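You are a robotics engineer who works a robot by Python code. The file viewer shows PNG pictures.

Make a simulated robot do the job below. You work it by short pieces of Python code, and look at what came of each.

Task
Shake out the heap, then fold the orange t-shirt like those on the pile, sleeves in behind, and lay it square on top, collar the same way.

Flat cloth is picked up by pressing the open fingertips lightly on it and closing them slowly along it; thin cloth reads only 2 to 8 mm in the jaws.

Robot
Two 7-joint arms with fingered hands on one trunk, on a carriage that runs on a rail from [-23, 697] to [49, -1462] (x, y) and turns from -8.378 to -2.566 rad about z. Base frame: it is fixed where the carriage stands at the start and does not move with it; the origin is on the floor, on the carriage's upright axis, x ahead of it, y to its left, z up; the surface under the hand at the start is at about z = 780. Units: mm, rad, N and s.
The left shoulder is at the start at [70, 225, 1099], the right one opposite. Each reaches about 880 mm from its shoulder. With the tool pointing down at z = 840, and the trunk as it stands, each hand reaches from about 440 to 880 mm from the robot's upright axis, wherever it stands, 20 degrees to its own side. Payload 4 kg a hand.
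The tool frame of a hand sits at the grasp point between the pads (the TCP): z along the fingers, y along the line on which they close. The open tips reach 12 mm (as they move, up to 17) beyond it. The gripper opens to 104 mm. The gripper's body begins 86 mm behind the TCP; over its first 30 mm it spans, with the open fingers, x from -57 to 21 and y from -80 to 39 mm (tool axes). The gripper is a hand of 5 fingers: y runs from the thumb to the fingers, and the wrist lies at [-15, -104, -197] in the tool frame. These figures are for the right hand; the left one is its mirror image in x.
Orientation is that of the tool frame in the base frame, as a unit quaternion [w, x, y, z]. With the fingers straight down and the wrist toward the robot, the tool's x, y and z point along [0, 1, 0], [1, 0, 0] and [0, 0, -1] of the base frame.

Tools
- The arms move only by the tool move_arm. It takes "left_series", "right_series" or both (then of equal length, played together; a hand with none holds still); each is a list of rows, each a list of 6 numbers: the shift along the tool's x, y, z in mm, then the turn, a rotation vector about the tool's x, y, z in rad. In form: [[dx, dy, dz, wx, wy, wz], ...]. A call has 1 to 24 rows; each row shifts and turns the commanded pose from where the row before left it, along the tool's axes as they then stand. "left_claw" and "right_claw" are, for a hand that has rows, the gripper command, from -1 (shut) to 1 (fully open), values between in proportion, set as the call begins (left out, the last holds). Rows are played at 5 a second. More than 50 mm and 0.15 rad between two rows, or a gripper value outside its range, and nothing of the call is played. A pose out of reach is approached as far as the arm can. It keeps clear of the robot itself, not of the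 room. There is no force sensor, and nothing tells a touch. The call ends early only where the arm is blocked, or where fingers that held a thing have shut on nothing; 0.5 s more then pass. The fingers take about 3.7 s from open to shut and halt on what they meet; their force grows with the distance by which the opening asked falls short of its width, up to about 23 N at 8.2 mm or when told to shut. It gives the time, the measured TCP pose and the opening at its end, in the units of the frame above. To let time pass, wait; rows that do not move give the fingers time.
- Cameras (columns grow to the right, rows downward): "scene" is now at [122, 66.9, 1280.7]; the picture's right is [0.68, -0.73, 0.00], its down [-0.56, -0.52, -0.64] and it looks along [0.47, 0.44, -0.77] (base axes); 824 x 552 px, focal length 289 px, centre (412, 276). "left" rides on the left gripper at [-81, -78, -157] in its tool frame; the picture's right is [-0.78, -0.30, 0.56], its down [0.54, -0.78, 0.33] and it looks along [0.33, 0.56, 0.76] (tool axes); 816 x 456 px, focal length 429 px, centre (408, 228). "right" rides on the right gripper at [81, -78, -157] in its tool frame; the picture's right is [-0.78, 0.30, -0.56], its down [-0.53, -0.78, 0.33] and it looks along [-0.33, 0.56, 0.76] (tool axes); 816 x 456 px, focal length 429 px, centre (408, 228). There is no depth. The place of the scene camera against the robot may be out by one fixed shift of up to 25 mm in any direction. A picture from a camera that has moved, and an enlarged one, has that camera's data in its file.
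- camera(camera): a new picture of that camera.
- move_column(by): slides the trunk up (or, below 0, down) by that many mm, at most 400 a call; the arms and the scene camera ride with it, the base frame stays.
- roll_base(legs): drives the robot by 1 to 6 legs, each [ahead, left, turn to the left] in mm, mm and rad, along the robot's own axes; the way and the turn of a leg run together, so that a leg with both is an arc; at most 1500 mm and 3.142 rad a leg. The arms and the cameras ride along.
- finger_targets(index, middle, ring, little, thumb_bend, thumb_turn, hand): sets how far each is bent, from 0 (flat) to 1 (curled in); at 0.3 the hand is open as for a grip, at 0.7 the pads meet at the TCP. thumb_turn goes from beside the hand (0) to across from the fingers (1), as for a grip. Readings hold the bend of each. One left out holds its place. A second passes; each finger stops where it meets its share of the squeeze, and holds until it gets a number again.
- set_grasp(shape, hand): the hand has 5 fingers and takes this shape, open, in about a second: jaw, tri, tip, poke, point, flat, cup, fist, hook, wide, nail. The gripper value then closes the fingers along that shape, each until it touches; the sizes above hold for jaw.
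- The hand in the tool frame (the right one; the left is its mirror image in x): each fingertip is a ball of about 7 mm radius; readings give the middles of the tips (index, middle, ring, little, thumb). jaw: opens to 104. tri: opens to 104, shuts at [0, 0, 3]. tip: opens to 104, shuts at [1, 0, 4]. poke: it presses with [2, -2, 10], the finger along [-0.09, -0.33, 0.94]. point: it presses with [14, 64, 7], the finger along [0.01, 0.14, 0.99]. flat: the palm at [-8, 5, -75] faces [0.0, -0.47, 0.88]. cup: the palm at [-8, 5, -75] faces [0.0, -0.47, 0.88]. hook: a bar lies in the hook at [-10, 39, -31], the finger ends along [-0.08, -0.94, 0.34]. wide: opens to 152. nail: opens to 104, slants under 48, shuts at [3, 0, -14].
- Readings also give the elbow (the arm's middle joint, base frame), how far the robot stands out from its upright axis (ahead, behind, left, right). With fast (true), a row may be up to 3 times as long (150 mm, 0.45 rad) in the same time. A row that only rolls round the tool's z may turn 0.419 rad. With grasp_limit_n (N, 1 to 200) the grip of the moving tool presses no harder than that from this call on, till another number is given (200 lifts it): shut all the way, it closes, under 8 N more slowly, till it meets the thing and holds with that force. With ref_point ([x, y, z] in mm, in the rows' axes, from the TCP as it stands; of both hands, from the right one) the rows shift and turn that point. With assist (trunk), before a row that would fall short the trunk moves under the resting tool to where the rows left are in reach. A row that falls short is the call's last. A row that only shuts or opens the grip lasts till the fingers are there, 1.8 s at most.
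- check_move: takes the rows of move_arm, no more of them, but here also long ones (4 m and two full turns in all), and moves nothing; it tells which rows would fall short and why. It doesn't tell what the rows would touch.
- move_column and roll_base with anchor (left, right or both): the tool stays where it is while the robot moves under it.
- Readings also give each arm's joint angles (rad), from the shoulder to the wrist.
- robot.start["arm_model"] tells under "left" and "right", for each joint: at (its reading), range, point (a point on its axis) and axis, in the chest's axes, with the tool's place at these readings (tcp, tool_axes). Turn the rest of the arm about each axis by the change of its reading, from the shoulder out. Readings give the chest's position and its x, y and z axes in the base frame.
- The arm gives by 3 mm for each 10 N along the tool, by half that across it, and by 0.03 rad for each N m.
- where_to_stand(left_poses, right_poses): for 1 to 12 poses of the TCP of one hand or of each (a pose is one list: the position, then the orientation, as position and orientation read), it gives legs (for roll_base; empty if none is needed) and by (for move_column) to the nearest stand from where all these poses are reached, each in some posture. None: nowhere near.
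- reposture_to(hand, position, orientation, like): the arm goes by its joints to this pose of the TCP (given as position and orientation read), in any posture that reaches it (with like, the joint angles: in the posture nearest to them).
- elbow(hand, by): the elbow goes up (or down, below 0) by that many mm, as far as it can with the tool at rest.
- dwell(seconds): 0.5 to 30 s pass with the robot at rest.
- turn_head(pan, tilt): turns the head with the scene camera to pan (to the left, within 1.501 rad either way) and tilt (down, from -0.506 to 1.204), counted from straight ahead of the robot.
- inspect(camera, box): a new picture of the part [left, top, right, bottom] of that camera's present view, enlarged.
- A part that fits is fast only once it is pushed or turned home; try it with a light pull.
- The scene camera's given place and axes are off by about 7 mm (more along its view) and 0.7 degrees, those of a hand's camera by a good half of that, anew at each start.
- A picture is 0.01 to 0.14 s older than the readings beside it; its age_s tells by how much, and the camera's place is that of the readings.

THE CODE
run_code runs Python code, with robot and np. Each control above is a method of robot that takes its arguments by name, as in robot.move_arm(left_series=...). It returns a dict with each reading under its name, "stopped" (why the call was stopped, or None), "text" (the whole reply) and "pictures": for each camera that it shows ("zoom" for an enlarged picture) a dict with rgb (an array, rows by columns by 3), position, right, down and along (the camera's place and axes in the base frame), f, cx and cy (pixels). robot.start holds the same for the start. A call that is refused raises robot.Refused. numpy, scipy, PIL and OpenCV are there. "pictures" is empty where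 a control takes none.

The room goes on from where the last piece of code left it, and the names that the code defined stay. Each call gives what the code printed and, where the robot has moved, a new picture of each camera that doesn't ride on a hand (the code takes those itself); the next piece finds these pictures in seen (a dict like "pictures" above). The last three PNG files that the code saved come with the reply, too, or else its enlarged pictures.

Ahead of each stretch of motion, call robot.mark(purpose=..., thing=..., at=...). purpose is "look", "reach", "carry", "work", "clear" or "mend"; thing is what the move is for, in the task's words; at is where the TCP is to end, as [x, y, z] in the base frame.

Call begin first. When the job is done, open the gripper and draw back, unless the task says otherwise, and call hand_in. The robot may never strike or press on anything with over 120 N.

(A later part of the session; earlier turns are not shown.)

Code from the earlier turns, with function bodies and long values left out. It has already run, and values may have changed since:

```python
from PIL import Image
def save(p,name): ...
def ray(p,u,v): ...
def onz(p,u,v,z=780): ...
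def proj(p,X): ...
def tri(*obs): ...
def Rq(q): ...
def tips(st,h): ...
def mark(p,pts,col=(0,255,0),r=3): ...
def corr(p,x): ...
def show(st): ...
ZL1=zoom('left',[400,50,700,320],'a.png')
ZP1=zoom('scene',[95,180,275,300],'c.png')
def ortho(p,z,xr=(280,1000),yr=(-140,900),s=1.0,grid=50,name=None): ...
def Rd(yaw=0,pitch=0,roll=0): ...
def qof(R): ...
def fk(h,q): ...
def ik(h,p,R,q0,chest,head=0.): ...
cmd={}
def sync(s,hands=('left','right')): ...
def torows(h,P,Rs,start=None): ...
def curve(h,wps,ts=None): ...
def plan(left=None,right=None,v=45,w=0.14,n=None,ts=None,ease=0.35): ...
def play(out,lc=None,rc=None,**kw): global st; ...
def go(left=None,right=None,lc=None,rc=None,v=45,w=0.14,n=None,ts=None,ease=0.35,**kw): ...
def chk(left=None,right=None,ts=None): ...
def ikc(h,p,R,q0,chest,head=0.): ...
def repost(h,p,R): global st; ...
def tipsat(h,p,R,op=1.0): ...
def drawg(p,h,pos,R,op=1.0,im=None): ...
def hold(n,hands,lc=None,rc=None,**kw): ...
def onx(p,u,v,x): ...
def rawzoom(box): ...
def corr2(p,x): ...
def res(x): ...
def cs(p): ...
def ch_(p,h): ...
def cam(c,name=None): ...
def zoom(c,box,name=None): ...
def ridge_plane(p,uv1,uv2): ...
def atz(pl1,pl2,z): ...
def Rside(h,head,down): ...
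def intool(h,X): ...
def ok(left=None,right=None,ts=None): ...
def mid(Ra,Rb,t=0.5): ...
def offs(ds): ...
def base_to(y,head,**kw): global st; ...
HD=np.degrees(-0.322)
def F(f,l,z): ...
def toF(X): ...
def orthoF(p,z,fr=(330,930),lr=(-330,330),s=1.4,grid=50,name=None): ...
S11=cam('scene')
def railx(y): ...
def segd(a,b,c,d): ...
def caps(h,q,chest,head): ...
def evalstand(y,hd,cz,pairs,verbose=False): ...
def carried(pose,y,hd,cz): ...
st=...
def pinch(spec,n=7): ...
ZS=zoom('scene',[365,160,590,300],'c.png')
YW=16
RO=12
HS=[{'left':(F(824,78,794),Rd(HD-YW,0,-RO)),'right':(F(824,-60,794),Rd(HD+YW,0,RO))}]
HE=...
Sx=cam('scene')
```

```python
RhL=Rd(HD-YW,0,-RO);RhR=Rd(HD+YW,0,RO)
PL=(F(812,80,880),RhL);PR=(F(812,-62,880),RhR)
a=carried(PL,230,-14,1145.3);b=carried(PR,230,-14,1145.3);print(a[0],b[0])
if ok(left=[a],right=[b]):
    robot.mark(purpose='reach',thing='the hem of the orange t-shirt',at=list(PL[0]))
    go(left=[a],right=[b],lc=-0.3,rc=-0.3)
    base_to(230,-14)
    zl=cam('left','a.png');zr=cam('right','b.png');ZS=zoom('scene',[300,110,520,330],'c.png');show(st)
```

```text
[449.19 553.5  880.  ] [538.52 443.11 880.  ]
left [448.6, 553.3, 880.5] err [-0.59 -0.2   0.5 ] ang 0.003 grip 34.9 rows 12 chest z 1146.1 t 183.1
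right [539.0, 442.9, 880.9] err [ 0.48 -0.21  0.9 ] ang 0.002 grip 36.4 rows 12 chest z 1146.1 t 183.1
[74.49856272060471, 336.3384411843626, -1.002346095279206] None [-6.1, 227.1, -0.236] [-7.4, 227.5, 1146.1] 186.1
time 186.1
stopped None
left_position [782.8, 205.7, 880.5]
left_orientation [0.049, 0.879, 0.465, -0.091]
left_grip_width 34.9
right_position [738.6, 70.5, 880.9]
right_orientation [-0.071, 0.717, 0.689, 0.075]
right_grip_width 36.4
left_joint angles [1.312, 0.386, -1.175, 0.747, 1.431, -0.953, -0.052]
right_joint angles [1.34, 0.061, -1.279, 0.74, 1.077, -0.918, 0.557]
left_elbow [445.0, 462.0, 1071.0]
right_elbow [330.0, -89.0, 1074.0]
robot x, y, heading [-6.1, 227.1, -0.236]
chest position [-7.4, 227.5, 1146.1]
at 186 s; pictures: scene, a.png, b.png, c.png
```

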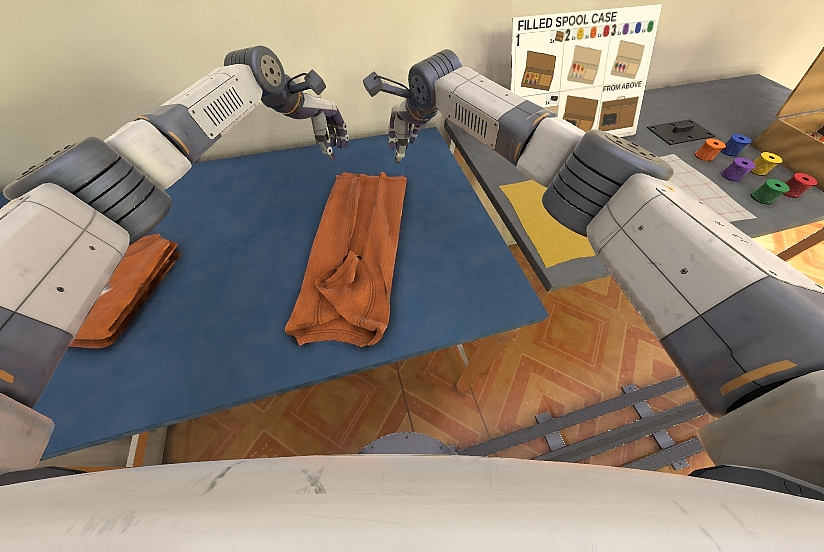

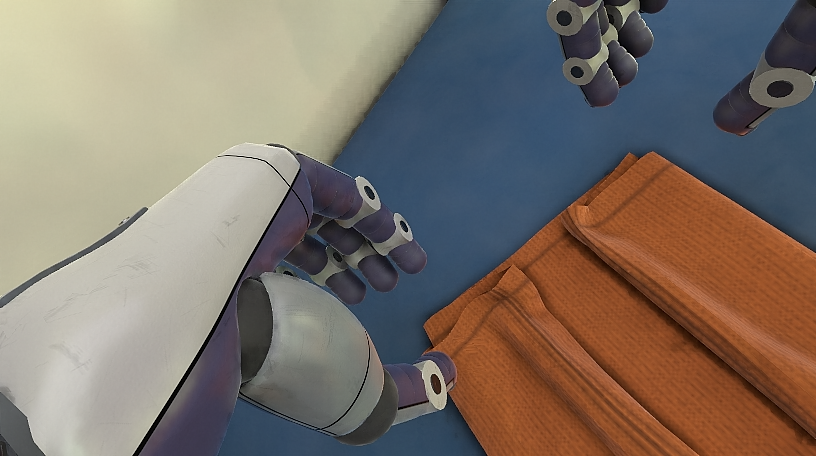

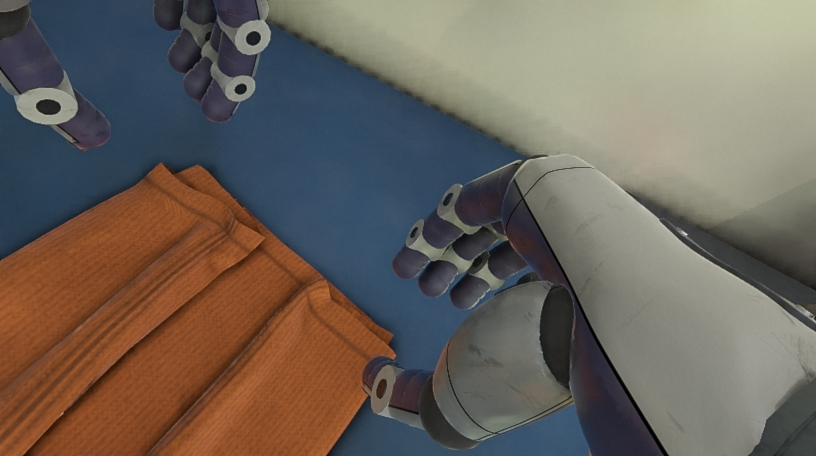

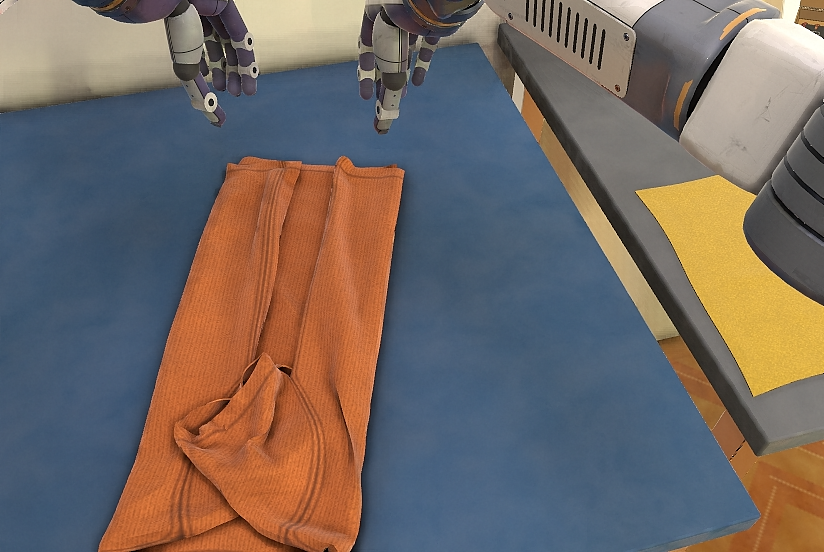

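```python
b=orthoF(zl,787,fr=(740,880),lr=(-110,130),s=3,grid=25);c=orthoF(zr,787,fr=(740,880),lr=(-110,130),s=3,grid=25)
Image.fromarray(np.hstack([b,c])).save('a.png')
for a_,b_ in [((423,325),(198,165)),((630,153),(392,335)),((513,266),(264,238))]:
    X,e=tri((zl,*a_),(zr,*b_));print(toF(X),e)
ZS2=zoom('scene',[270,230,410,360],'b.png')
orthoF(ZS2,792,fr=(330,620),lr=(-120,140),s=2.5,grid=25,name='c.png')
```

```text
[844.72  94.08 787.27] [0.1, 0.1]
[835.01 -73.88 805.07] [0.0, 0.0]
[830.67  25.3  799.43] [0.2, 0.2]
at 186 s; pictures: a.png, b.png, c.png
```

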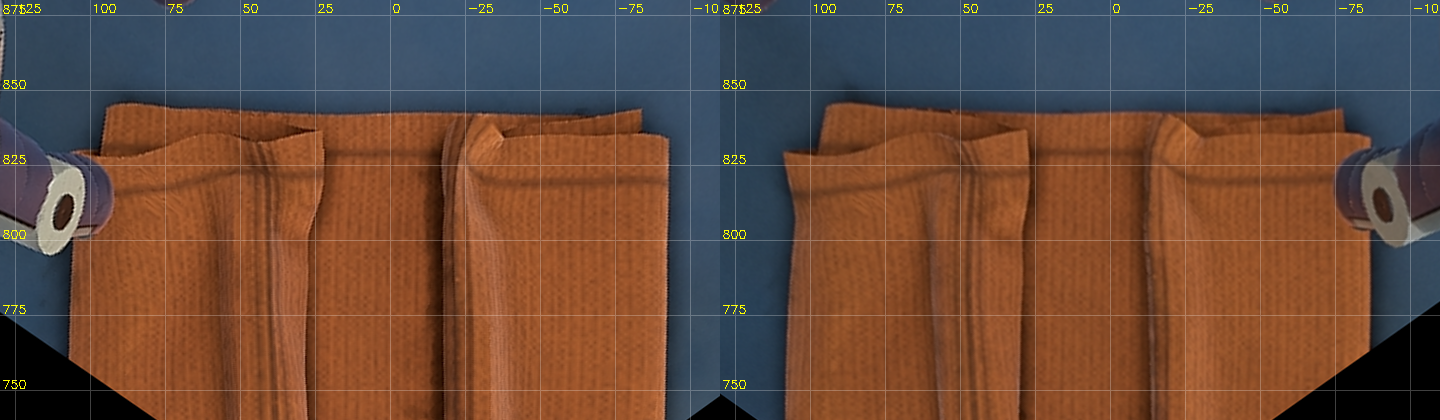

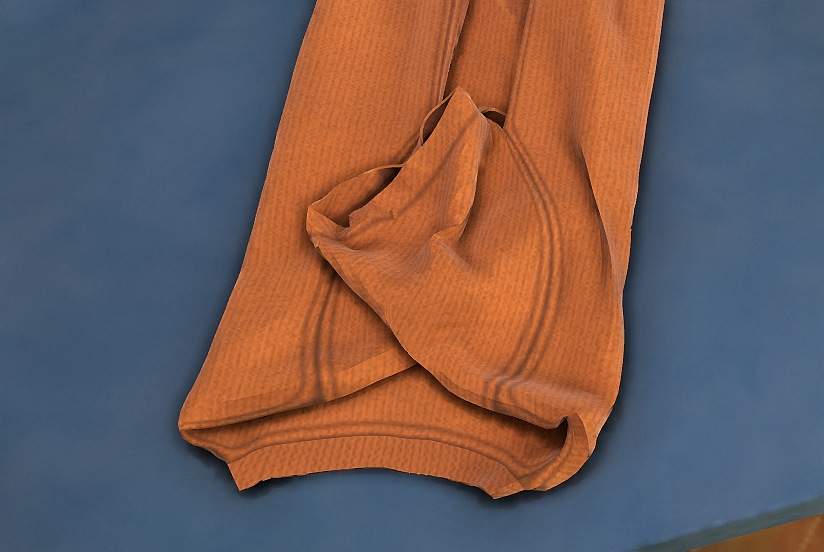

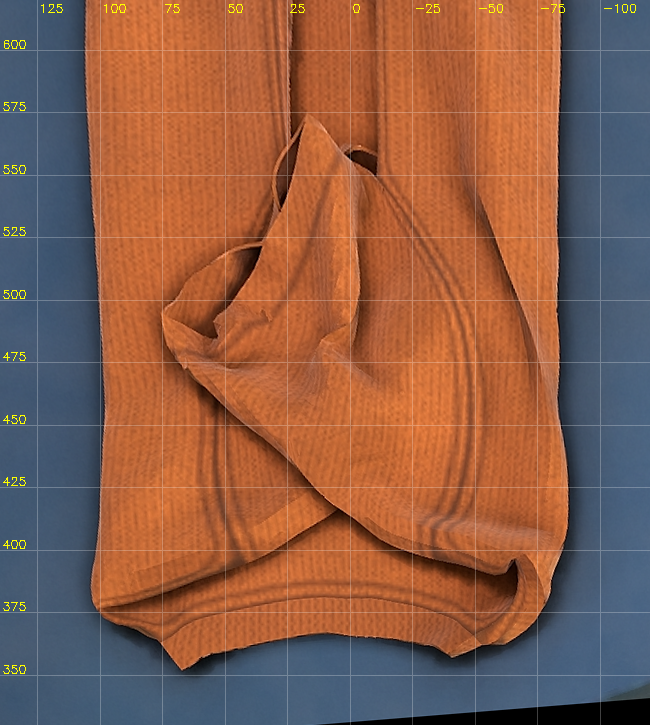

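```python
GL=(F(829,76,794),RhL);GR=(F(829,-58,794),RhR)
good=ok(left=[GL],right=[GR]);print(good)
if good:
    go(left=[(GL[0]+[0,0,35],GL[1]),GL],right=[(GR[0]+[0,0,35],GR[1]),GR],lc=-0.24,rc=-0.24,v=22,ease=0.6)
    zl=zoom('left',[300,170,620,456],'a.png');zr=zoom('right',[230,170,550,456],'b.png')
    print(tips(st,'left'),tips(st,'right'))
```

```text
True
left [796.4, 196.5, 795.6] err [-1.34  0.06  1.6 ] ang 0.004 grip 38.4 rows 7 chest z 1146.6 t 187.9
right [754.0, 69.8, 794.5] err [-1.34  0.47  0.5 ] ang 0.005 grip 40.0 rows 7 chest z 1146.6 t 187.9
[[814.52 176.02 792.51]
 [824.55 189.28 789.41]
 [834.47 204.35 790.61]
 [844.96 216.57 798.17]
 [773.67 211.07 792.3 ]] [[781.36  75.4  791.95]
 [780.73  59.29 788.01]
 [780.46  42.81 789.  ]
 [781.77  24.1  797.82]
 [726.57  71.82 792.02]]
at 188 s; pictures: scene, a.png, b.png
```

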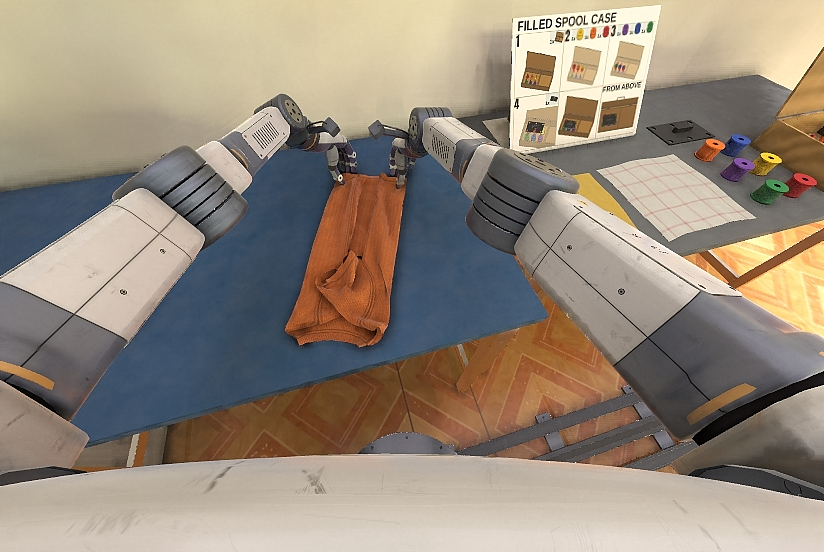

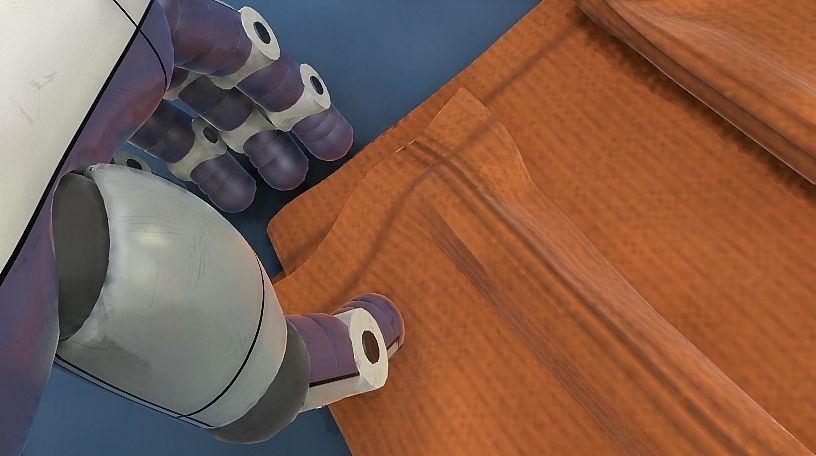

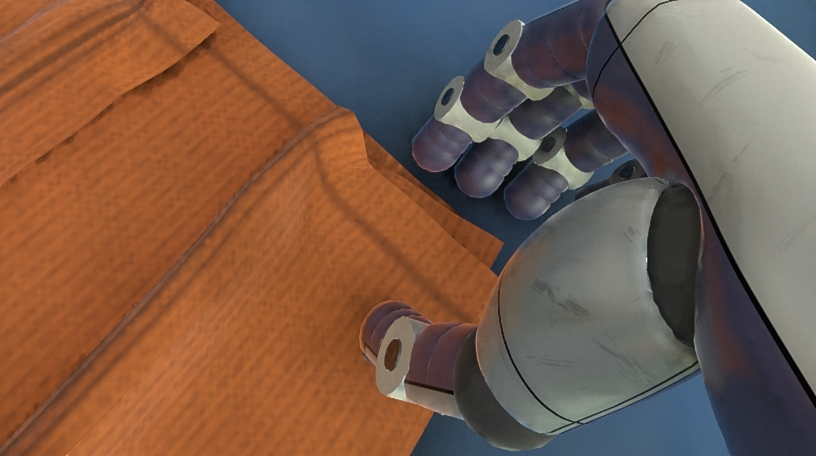

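```python
robot.mark(purpose='work',thing='fold the orange t-shirt in half, hem to collar',at=list(F(392,80,815)))
pinch({'left':(-13,0),'right':(-13,-0.5)},n=7)
zl=zoom('left',[300,170,620,456],'a.png');zr=zoom('right',[230,170,550,456],'b.png')
print(toF(st['left_position']),toF(st['right_position']))
```

```text
left [786.8, 203.0, 796.4] err [-0.22 -0.8   2.4 ] ang 0.007 grip 0.0 rows 7 chest z 1145.5 t 189.9
right [741.7, 70.2, 796.1] err [-0.65  0.31  2.6 ] ang 0.005 grip 0.0 rows 7 chest z 1145.5 t 189.9
left [786.5, 202.6, 796.4] err [-0.52 -1.2   2.4 ] ang 0.007 grip 0.0 rows 1 chest z 1145.5 t 190.5
right [741.6, 70.0, 796.0] err [-0.75  0.11  2.5 ] ang 0.005 grip 0.0 rows 1 chest z 1145.5 t 190.5
[[-6.5, 4.4, 5.8], [13.9, 2.9, 4.6], [27.3, 0.0, -0.3], [43.3, 2.6, -12.1], [0.5, -10.9, 2.7]]
[[6.3, 2.0, 4.2], [-11.7, 2.8, 3.9], [-27.6, -0.8, 0.6], [-42.8, 1.8, -11.5], [0.7, -11.2, 3.9]]
[816.39  78.28 796.4 ] [815.76 -61.71 796.  ]
at 191 s; pictures: scene, a.png, b.png
```

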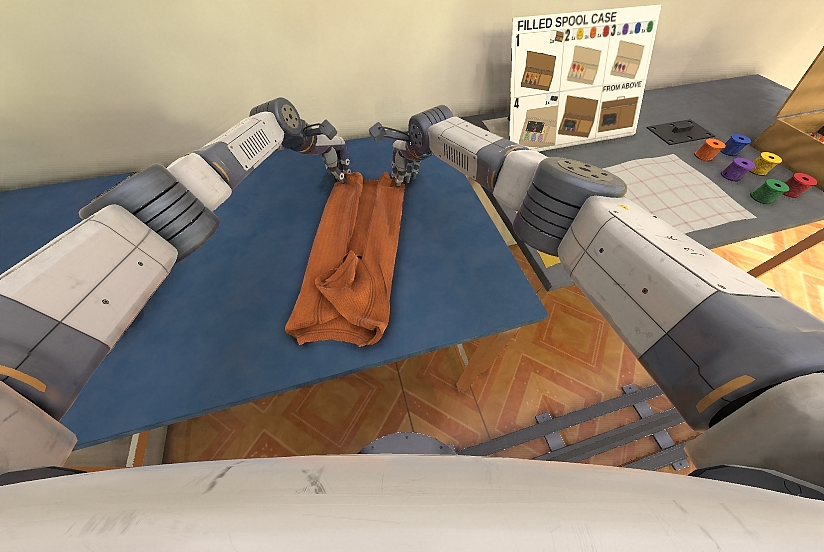

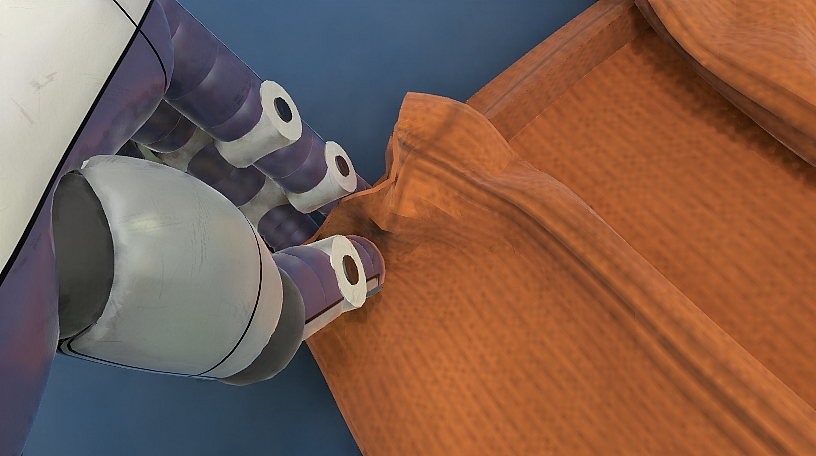

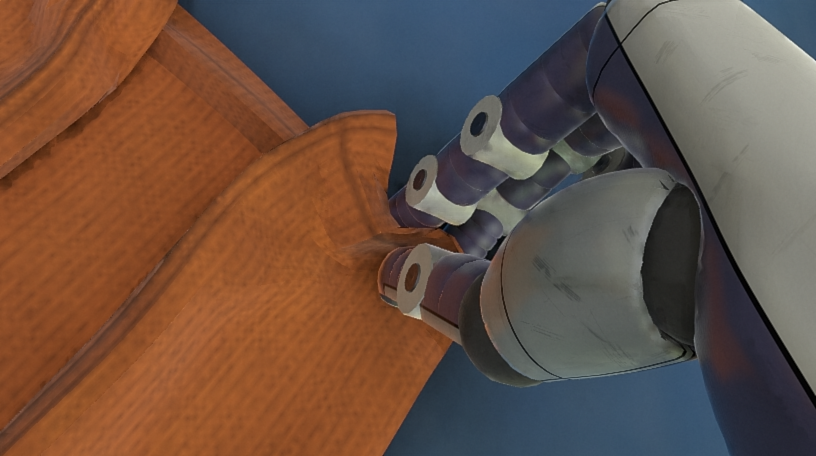

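```python
def pair(f_,z_,p_,ll=79,lr=-62,yw=None,ro=None):
    yw=YW if yw is None else yw;ro=RO if ro is None else ro
    return (F(f_,ll,z_),Rd(HD-yw,p_,-ro)),(F(f_,lr,z_),Rd(HD+yw,p_,ro))
def pairs(L): 
    P=[pair(*x) for x in L];return dict(left=[p[0] for p in P],right=[p[1] for p in P])
W=pairs([(800,828,4),(745,850,12),(680,850,18)])
if ok(**W):
    go(**W,v=28)
    zl=cam('left','a.png');zr=cam('right','b.png');ZS=zoom('scene',[270,130,470,360],'c.png')
```

```text
left [657.5, 246.5, 849.7] err [ 0.15  0.06 -0.3 ] ang 0.005 grip 0.0 rows 9 chest z 1146.2 t 193.1
right [613.0, 112.9, 849.6] err [ 0.27  0.21 -0.4 ] ang 0.004 grip 0.0 rows 9 chest z 1146.2 t 193.1
at 193 s; pictures: scene, a.png, b.png, c.png
```

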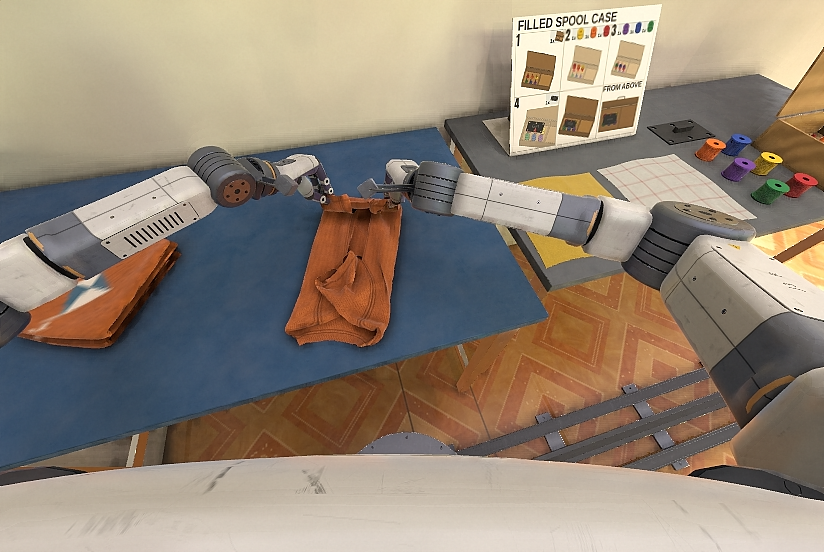

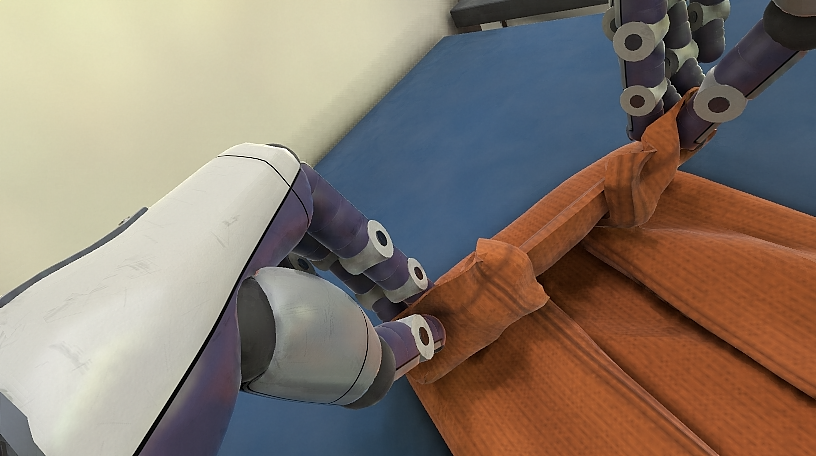

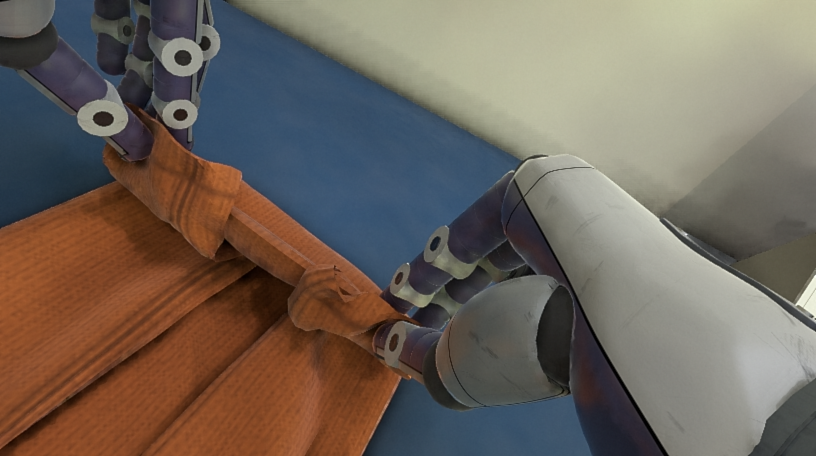

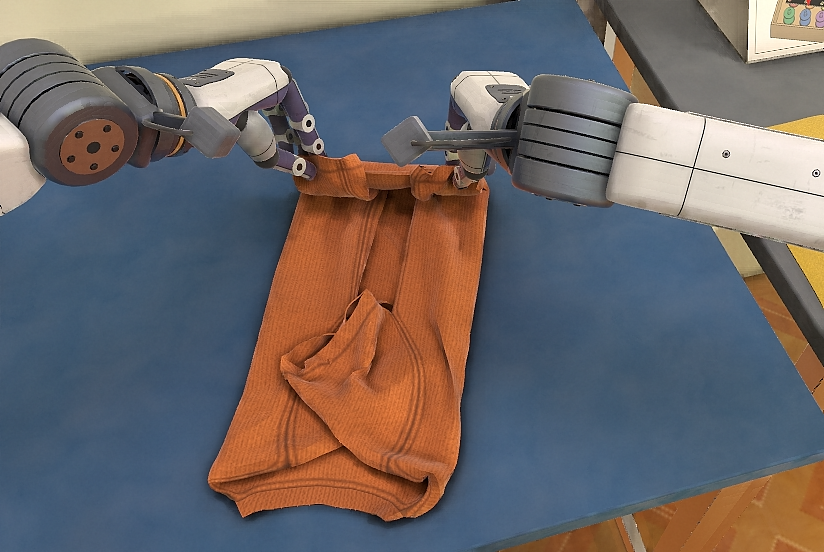

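```python
st=robot.move_column(by=100);sync(st)
W=pairs([(590,945,22),(480,895,26),(402,832,28)])
if ok(**W):
    go(**W,v=30)
    zl=cam('left','a.png');zr=cam('right','b.png');ZS=zoom('scene',[250,180,470,400],'c.png');show(st)
```

```text
left [392.8, 333.1, 832.9] err [-0.84 -1.32  0.9 ] ang 0.006 grip 0.0 rows 15 chest z 1246.5 t 198.5
right [348.8, 199.9, 831.1] err [-0.22 -0.77 -0.9 ] ang 0.006 grip 0.0 rows 15 chest z 1246.5 t 198.5
time 198.5
stopped None
left_position [392.8, 333.1, 832.9]
left_orientation [0.258, 0.865, 0.429, 0.022]
left_grip_width 0.0
right_position [348.8, 199.9, 831.1]
right_orientation [0.106, 0.679, 0.685, 0.241]
right_grip_width 0.0
left_joint angles [-0.545, 0.991, -0.351, 2.189, -0.517, -0.209, 1.344]
right_joint angles [0.604, 0.415, -1.815, 2.065, -0.668, -1.415, 1.752]
left_elbow [101.0, 722.0, 1073.0]
right_elbow [151.0, -166.0, 981.0]
robot x, y, heading [-6.0, 227.3, -0.236]
chest position [-7.1, 227.5, 1246.5]
at 199 s; pictures: scene, a.png, b.png, c.png
```

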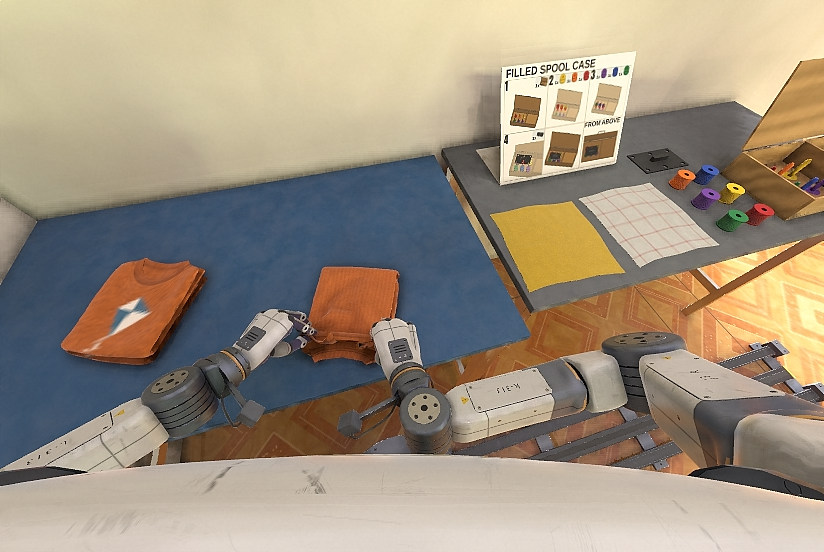

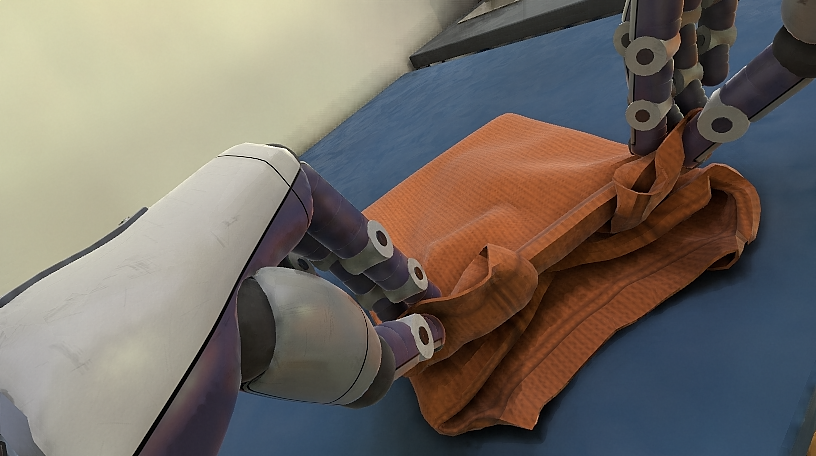

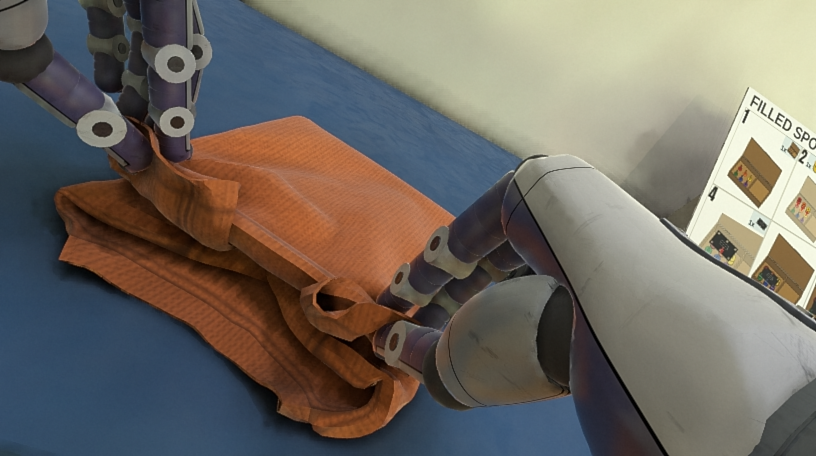

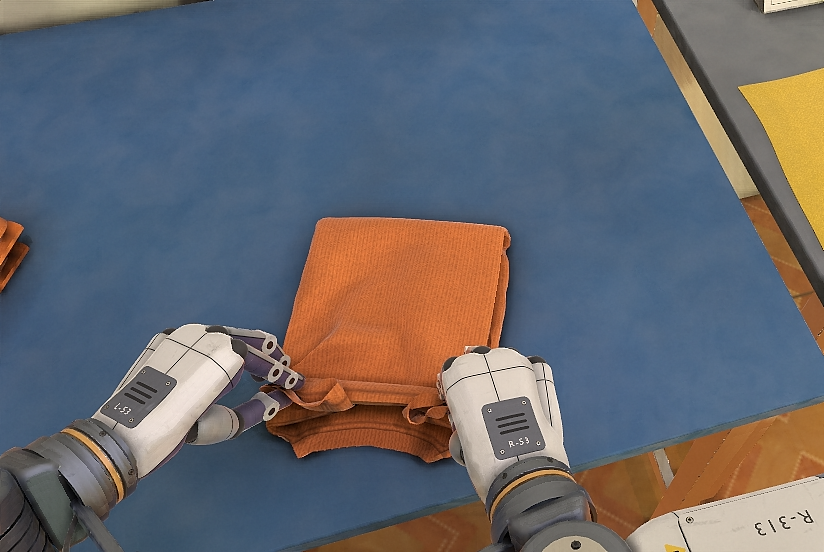

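```python
orthoF(ZS,797,fr=(320,650),lr=(-130,150),s=2.5,grid=25,name='a.png')
for nm,a_,b_ in [('foldR',(zl,510,114),(ZS,505,228)),('foldL',(zr,302,116),(ZS,319,219)),('collarL',(zr,59,259),(ZS,298,459)),('collarR',(zr,279,412),(ZS,427,463)),('shoulderL',(zr,55,195),(ZS,266,427))]:
    X,e=tri(a_,b_);print(nm,toF(X),e)
```

```text
foldR [584.26 -82.35 807.19] [2.0, 2.0]
foldL [580.8  103.53 808.22] [0.1, 0.1]
collarL [353.04  68.45 787.3 ] [1.4, 1.4]
collarR [355.35 -41.78 792.99] [1.9, 1.9]
shoulderL [377.17 103.15 788.03] [0.7, 0.7]
at 199 s; pictures: a.png
```

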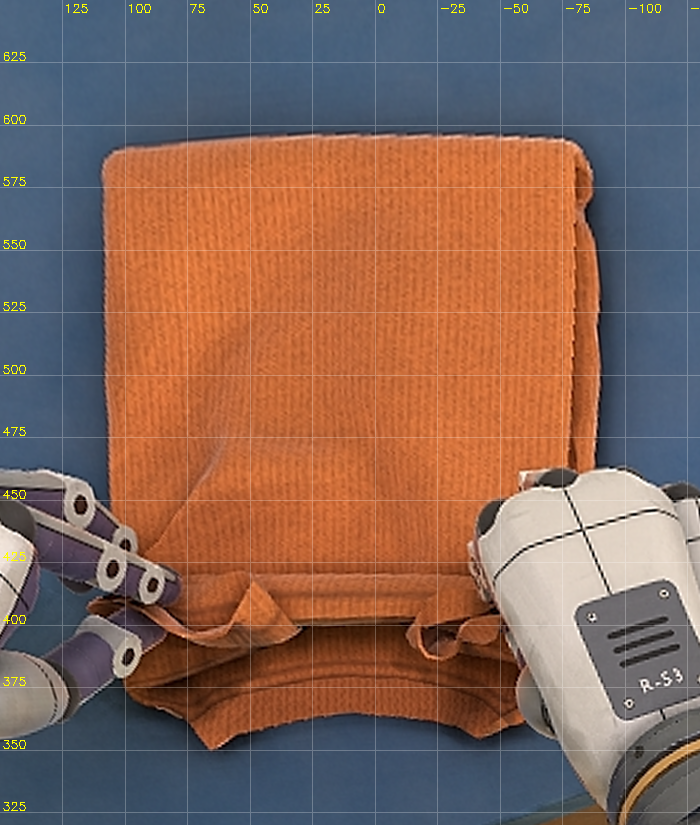

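```python
go(**pairs([(391,816,28)]),n=3)
robot.mark(purpose='reach',thing='the collar end of the folded orange t-shirt',at=list(F(380,82,850)))
go(left=[(cmd['left'][0]+[0,0,4],None)],right=[(cmd['right'][0]+[0,0,4],None)],n=5,lc=-0.5,rc=-0.5)
hold(1,['left','right'],lc=-0.5,rc=-0.5)
W=pairs([(372,836,22,82,-64),(372,868,4,83,-64)])
if ok(**W):
    go(**W,v=20,lc=0.0,rc=0.0)
    zl=cam('left','a.png');zr=cam('right','b.png');ZS=zoom('scene',[250,220,470,400],'c.png')
```

```text
left [382.7, 336.6, 817.2] err [-0.51 -1.3   1.2 ] ang 0.007 grip 0.0 rows 3 chest z 1246.5 t 199.7
right [339.6, 203.2, 815.7] err [ 1.02 -0.95 -0.3 ] ang 0.006 grip 0.0 rows 3 chest z 1246.5 t 199.7
left [382.5, 336.6, 820.8] err [-0.71 -1.3   0.8 ] ang 0.007 grip 27.9 rows 5 chest z 1246.5 t 201.6
right [339.4, 203.5, 819.1] err [ 0.82 -0.65 -0.9 ] ang 0.006 grip 27.9 rows 5 chest z 1246.5 t 201.6
left [382.5, 336.7, 820.8] err [-0.71 -1.2   0.8 ] ang 0.007 grip 27.9 rows 1 chest z 1246.5 t 201.9
right [339.5, 203.4, 819.1] err [ 0.92 -0.75 -0.9 ] ang 0.006 grip 27.9 rows 1 chest z 1246.5 t 201.9
left [365.6, 346.9, 869.3] err [-0.85 -0.81  1.3 ] ang 0.008 grip 50.8 rows 5 chest z 1246.5 t 203.5
right [319.8, 208.0, 867.7] err [-0.13 -0.26 -0.3 ] ang 0.010 grip 51.9 rows 5 chest z 1246.5 t 203.5
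at 204 s; pictures: scene, a.png, b.png, c.png
```

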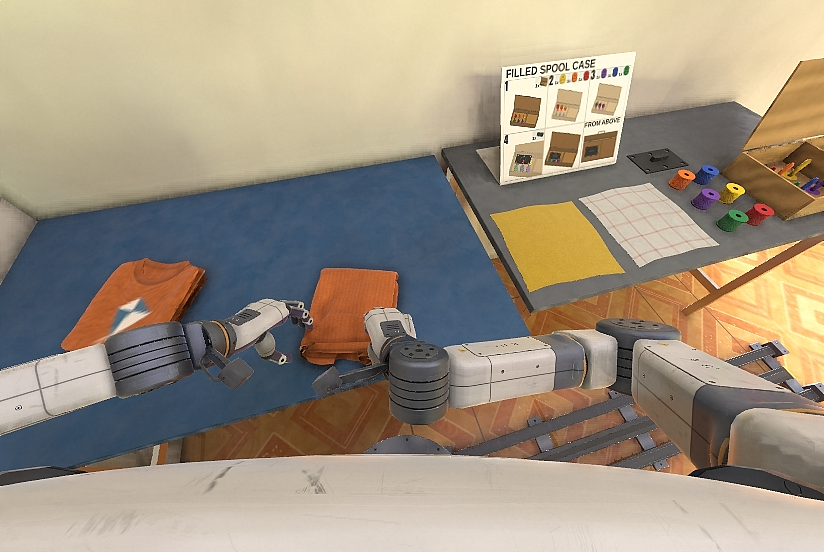

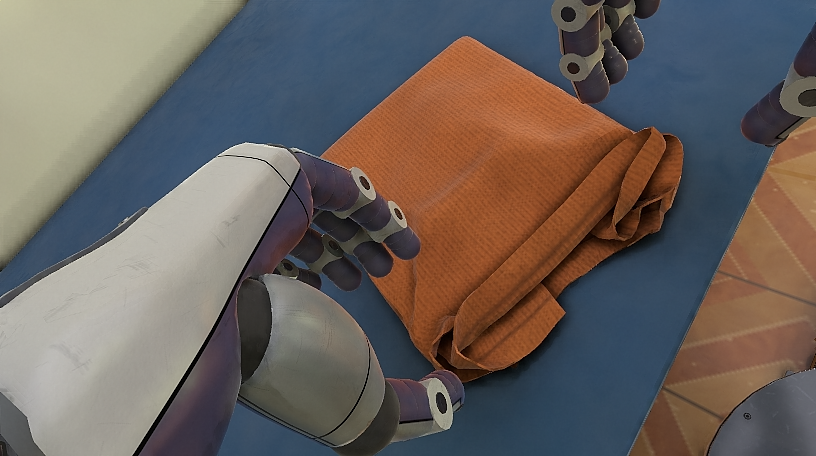

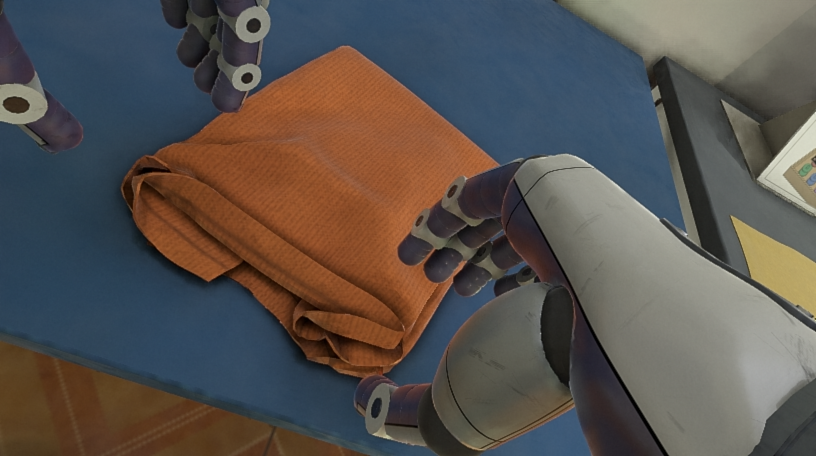

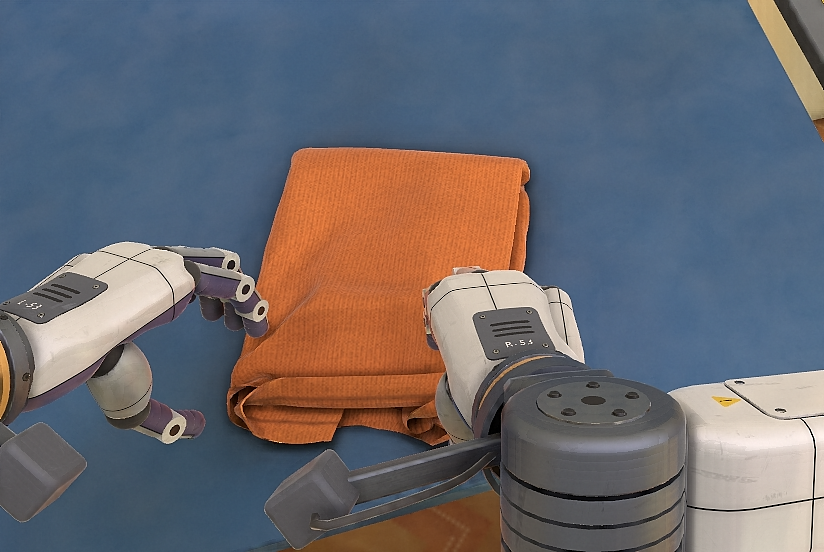

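```python
z1=zoom('left',[400,90,720,400],'a.png');z2=zoom('right',[100,130,450,400],'b.png')
b=orthoF(z1,797,fr=(330,450),lr=(-110,130),s=3,grid=25);c=orthoF(z2,797,fr=(330,450),lr=(-110,130),s=3,grid=25)
Image.fromarray(np.vstack([b,c])).save('c.png')
```

```text
at 204 s; pictures: a.png, b.png, c.png
```

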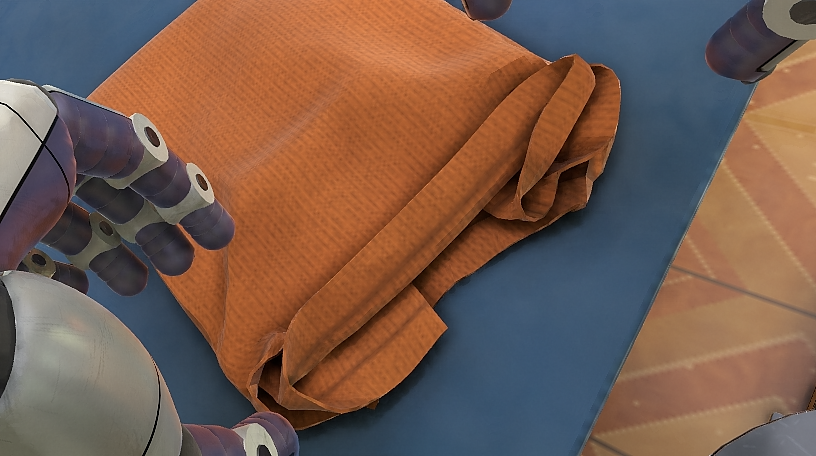

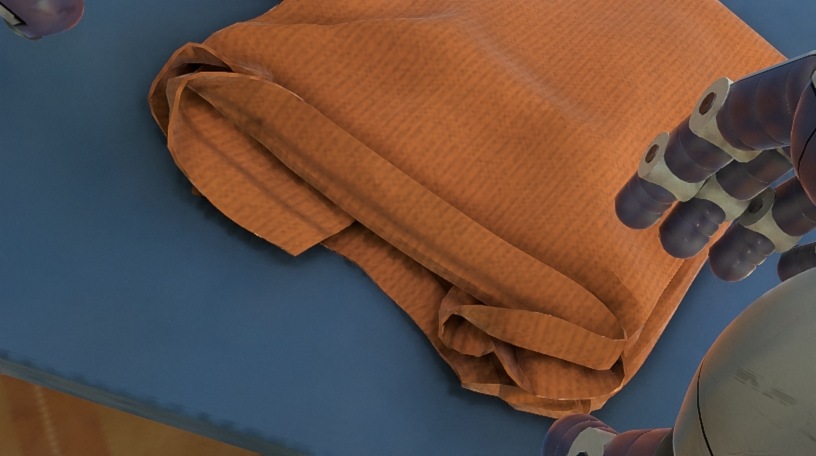

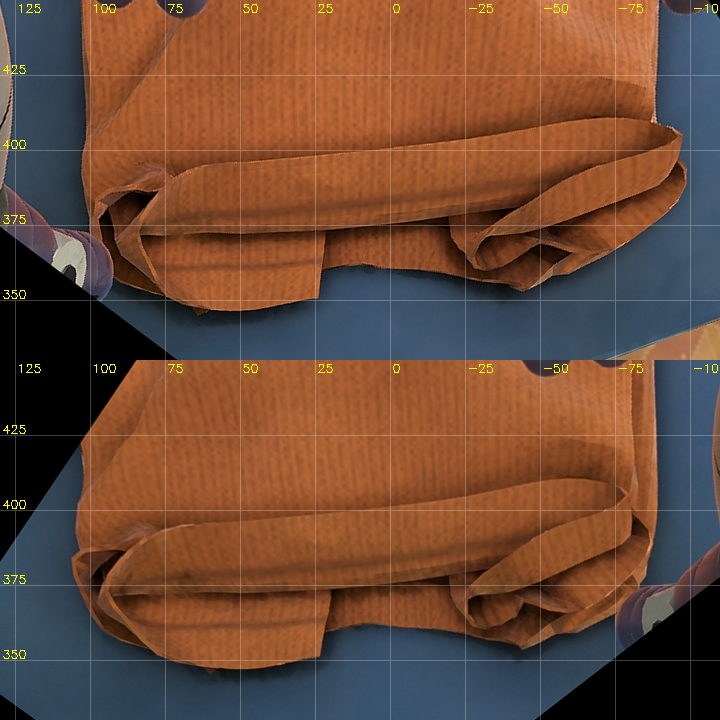

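```python
for nm,a_,b_ in [('foldR',(zl,467,36),(ZS,526,161)),('foldL',(zr,345,45),(ZS,297,149))]:
    X,e=tri(a_,b_);print(nm,toF(X),e)
ZP=zoom('scene',[50,245,220,375],'b.png')
im=[ortho(p_,816,(400,730),(550,870),1.6) for p_ in (ZL1,ZP1,ZP)]
Image.fromarray(np.hstack(im)).save('a.png')
PH=-17.3;pd=np.array([np.cos(np.radians(PH)),np.sin(np.radians(PH)),0]);pn=np.array([-pd[1],pd[0],0]);P0=np.array([458,738,0.])
def Pp(s,l,z): return P0+s*pd+l*pn+[0,0,z]
def toP(X): X=np.array(X)-P0;return np.array([X@pd,X@pn,X[2]])
def ppair(s,z,p_,l0=0): return {'left':(Pp(s,l0+70,z),Rd(PH-YW,p_,-RO)),'right':(Pp(s,l0-70,z),Rd(PH+YW,p_,RO))}
PS=[ppair(235,1080,25),ppair(120,950,32),ppair(18,842,35),ppair(-30,860,30)]
for y,hd in ((430,15),(480,5),(480,15),(540,10),(540,20)):
    print(y,hd,evalstand(y,hd,1246,PS))
evalstand(480,12,1246,PS,True)
```

```text
foldR [577.26 -82.21 812.65] [0.0, 0.0]
foldL [579.91 105.77 803.32] [0.1, 0.1]
430 15 (0, 73, np.float64(0.28))
480 5 (0, 73, np.float64(0.31))
480 15 (0, 73, np.float64(0.39))
540 10 (0, 73, np.float64(0.48))
540 20 (0, 73, np.float64(0.48))
left [ 1.16  0.37 -0.68  0.95  1.54 -1.01 -0.59] 0 elbow [ 277.  886. 1130.]
right [ 1.27  0.36 -1.29  1.66  0.25 -1.4   1.48] 0 elbow [ 426.  239. 1155.]
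left [ 0.59  0.52 -0.38  1.36  1.58 -0.92 -0.8 ] 0 elbow [ 149.  910. 1007.]
right [ 0.59  0.15 -1.08  1.78 -0.51 -1.4   1.34] 0 elbow [299. 281. 970.]
left [ 0.2   0.45 -0.07  1.41  1.65 -1.01 -1.17] 0 elbow [ 53. 874. 949.]
right [ 0.25  0.03 -1.13  1.61 -0.98 -1.26  1.52] 0 elbow [187. 303. 918.]
left [ 0.08  0.57 -0.05  1.6   1.62 -1.01 -1.01] 0 elbow [ 11. 903. 962.]
right [ 0.19 -0.04 -1.15  1.71 -0.95 -1.36  1.41] 0 elbow [163. 319. 914.]
at 204 s; pictures: b.png, a.png
```

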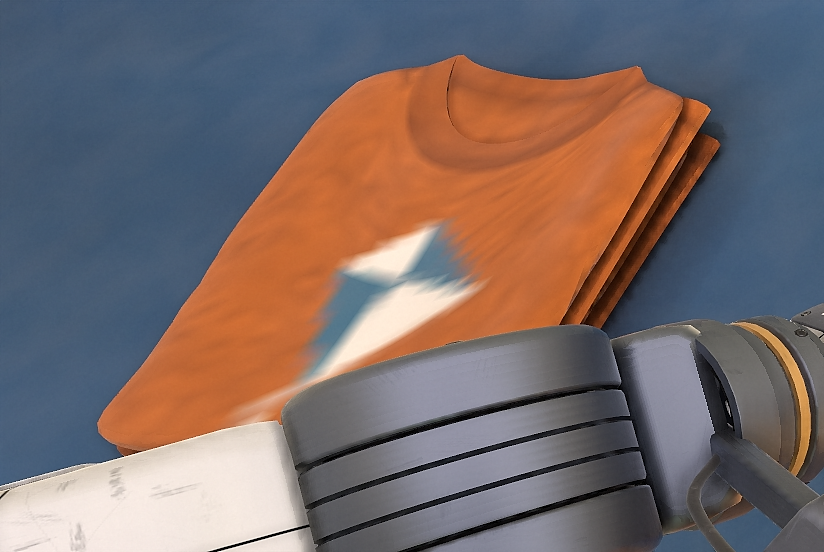

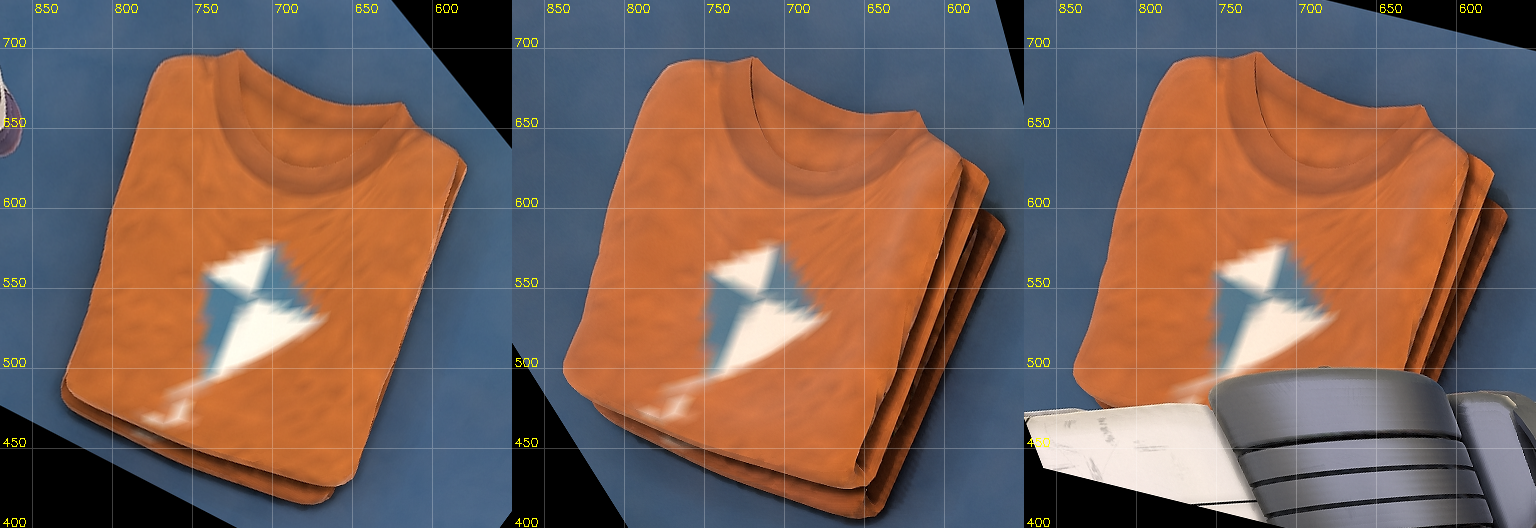

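```python
G=pair(572,795.5,-3,80,-58)
W=pairs([(480,875,0,81,-60),(568,850,-3,80,-58),(572,795.5,-3,80,-58)])
if ok(**W):
    robot.mark(purpose='reach',thing='the folded edge of the orange t-shirt',at=list(G[0][0]))
    go(**W,lc=-0.12,rc=-0.12,v=30,ease=0.6)
    zl=zoom('left',[300,130,700,456],'a.png');zr=zoom('right',[130,130,550,456],'b.png')
    print(tips(st,'left')[:,2],tips(st,'right')[:,2])
```

```text
left [554.4, 281.5, 798.4] err [-0.82 -0.07  2.9 ] ang 0.003 grip 46.6 rows 17 chest z 1246.3 t 207.4
right [511.7, 149.9, 797.3] err [ 0.15 -0.76  1.8 ] ang 0.004 grip 46.6 rows 17 chest z 1246.3 t 207.4
[794.4  790.72 791.68 799.87 797.82] [793.54 789.99 789.7  798.21 796.42]
at 208 s; pictures: scene, a.png, b.png
```

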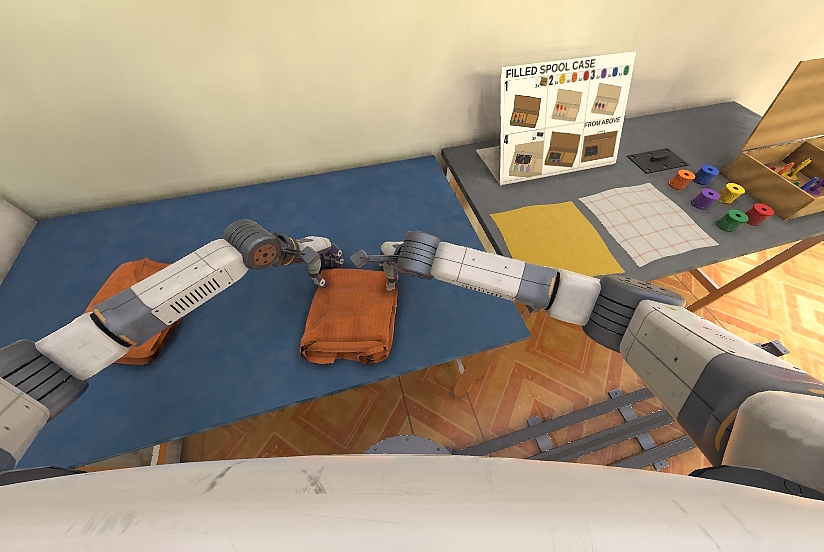

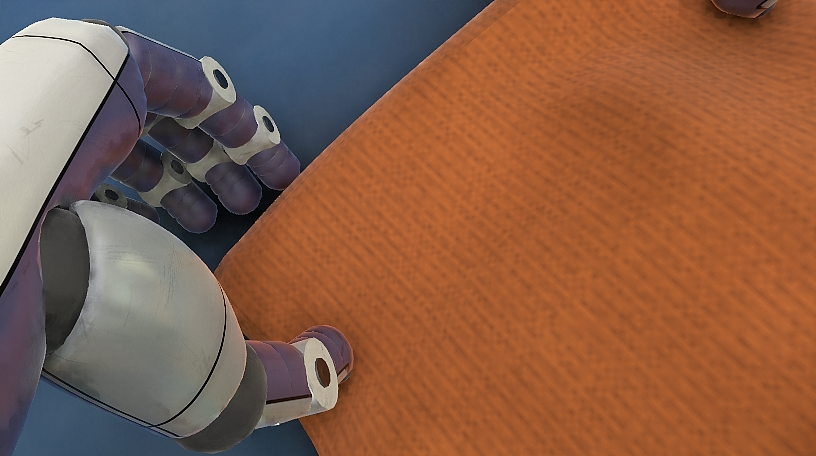

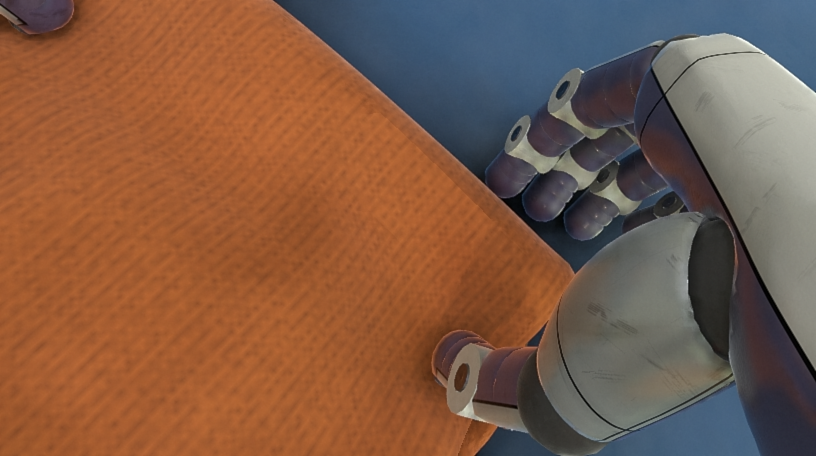

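```python
pinch({'left':(-12,0),'right':(-12,0)},n=8)
zl=zoom('left',[300,130,700,456],'a.png');zr=zoom('right',[130,130,550,456],'b.png')
print(toF(st['left_position']),toF(st['right_position']))
```

```text
left [544.7, 286.7, 799.6] err [-0.64 -1.65  3.47] ang 0.003 grip 1.4 rows 8 chest z 1246.7 t 209.7
right [500.1, 150.5, 798.5] err [ 0.53 -0.68  2.37] ang 0.005 grip 2.0 rows 8 chest z 1246.7 t 209.7
left [544.3, 286.4, 799.6] err [-1.04 -1.95  3.47] ang 0.003 grip 0.0 rows 1 chest z 1246.8 t 210.6
right [499.8, 151.0, 798.8] err [ 0.23 -0.18  2.67] ang 0.005 grip 0.0 rows 1 chest z 1246.8 t 210.6
[[-6.6, 2.7, 4.3], [12.9, 2.2, 4.3], [28.2, -0.4, 1.5], [42.5, 1.2, -12.7], [-0.6, -14.8, 2.7]]
[[8.1, 3.7, 4.9], [-13.6, 3.9, 3.6], [-27.8, 0.5, -0.3], [-42.8, 2.0, -11.7], [0.9, -14.6, 3.5]]
[560.11  81.13 799.6 ] [560.75 -61.4  798.8 ]
at 211 s; pictures: scene, a.png, b.png
```

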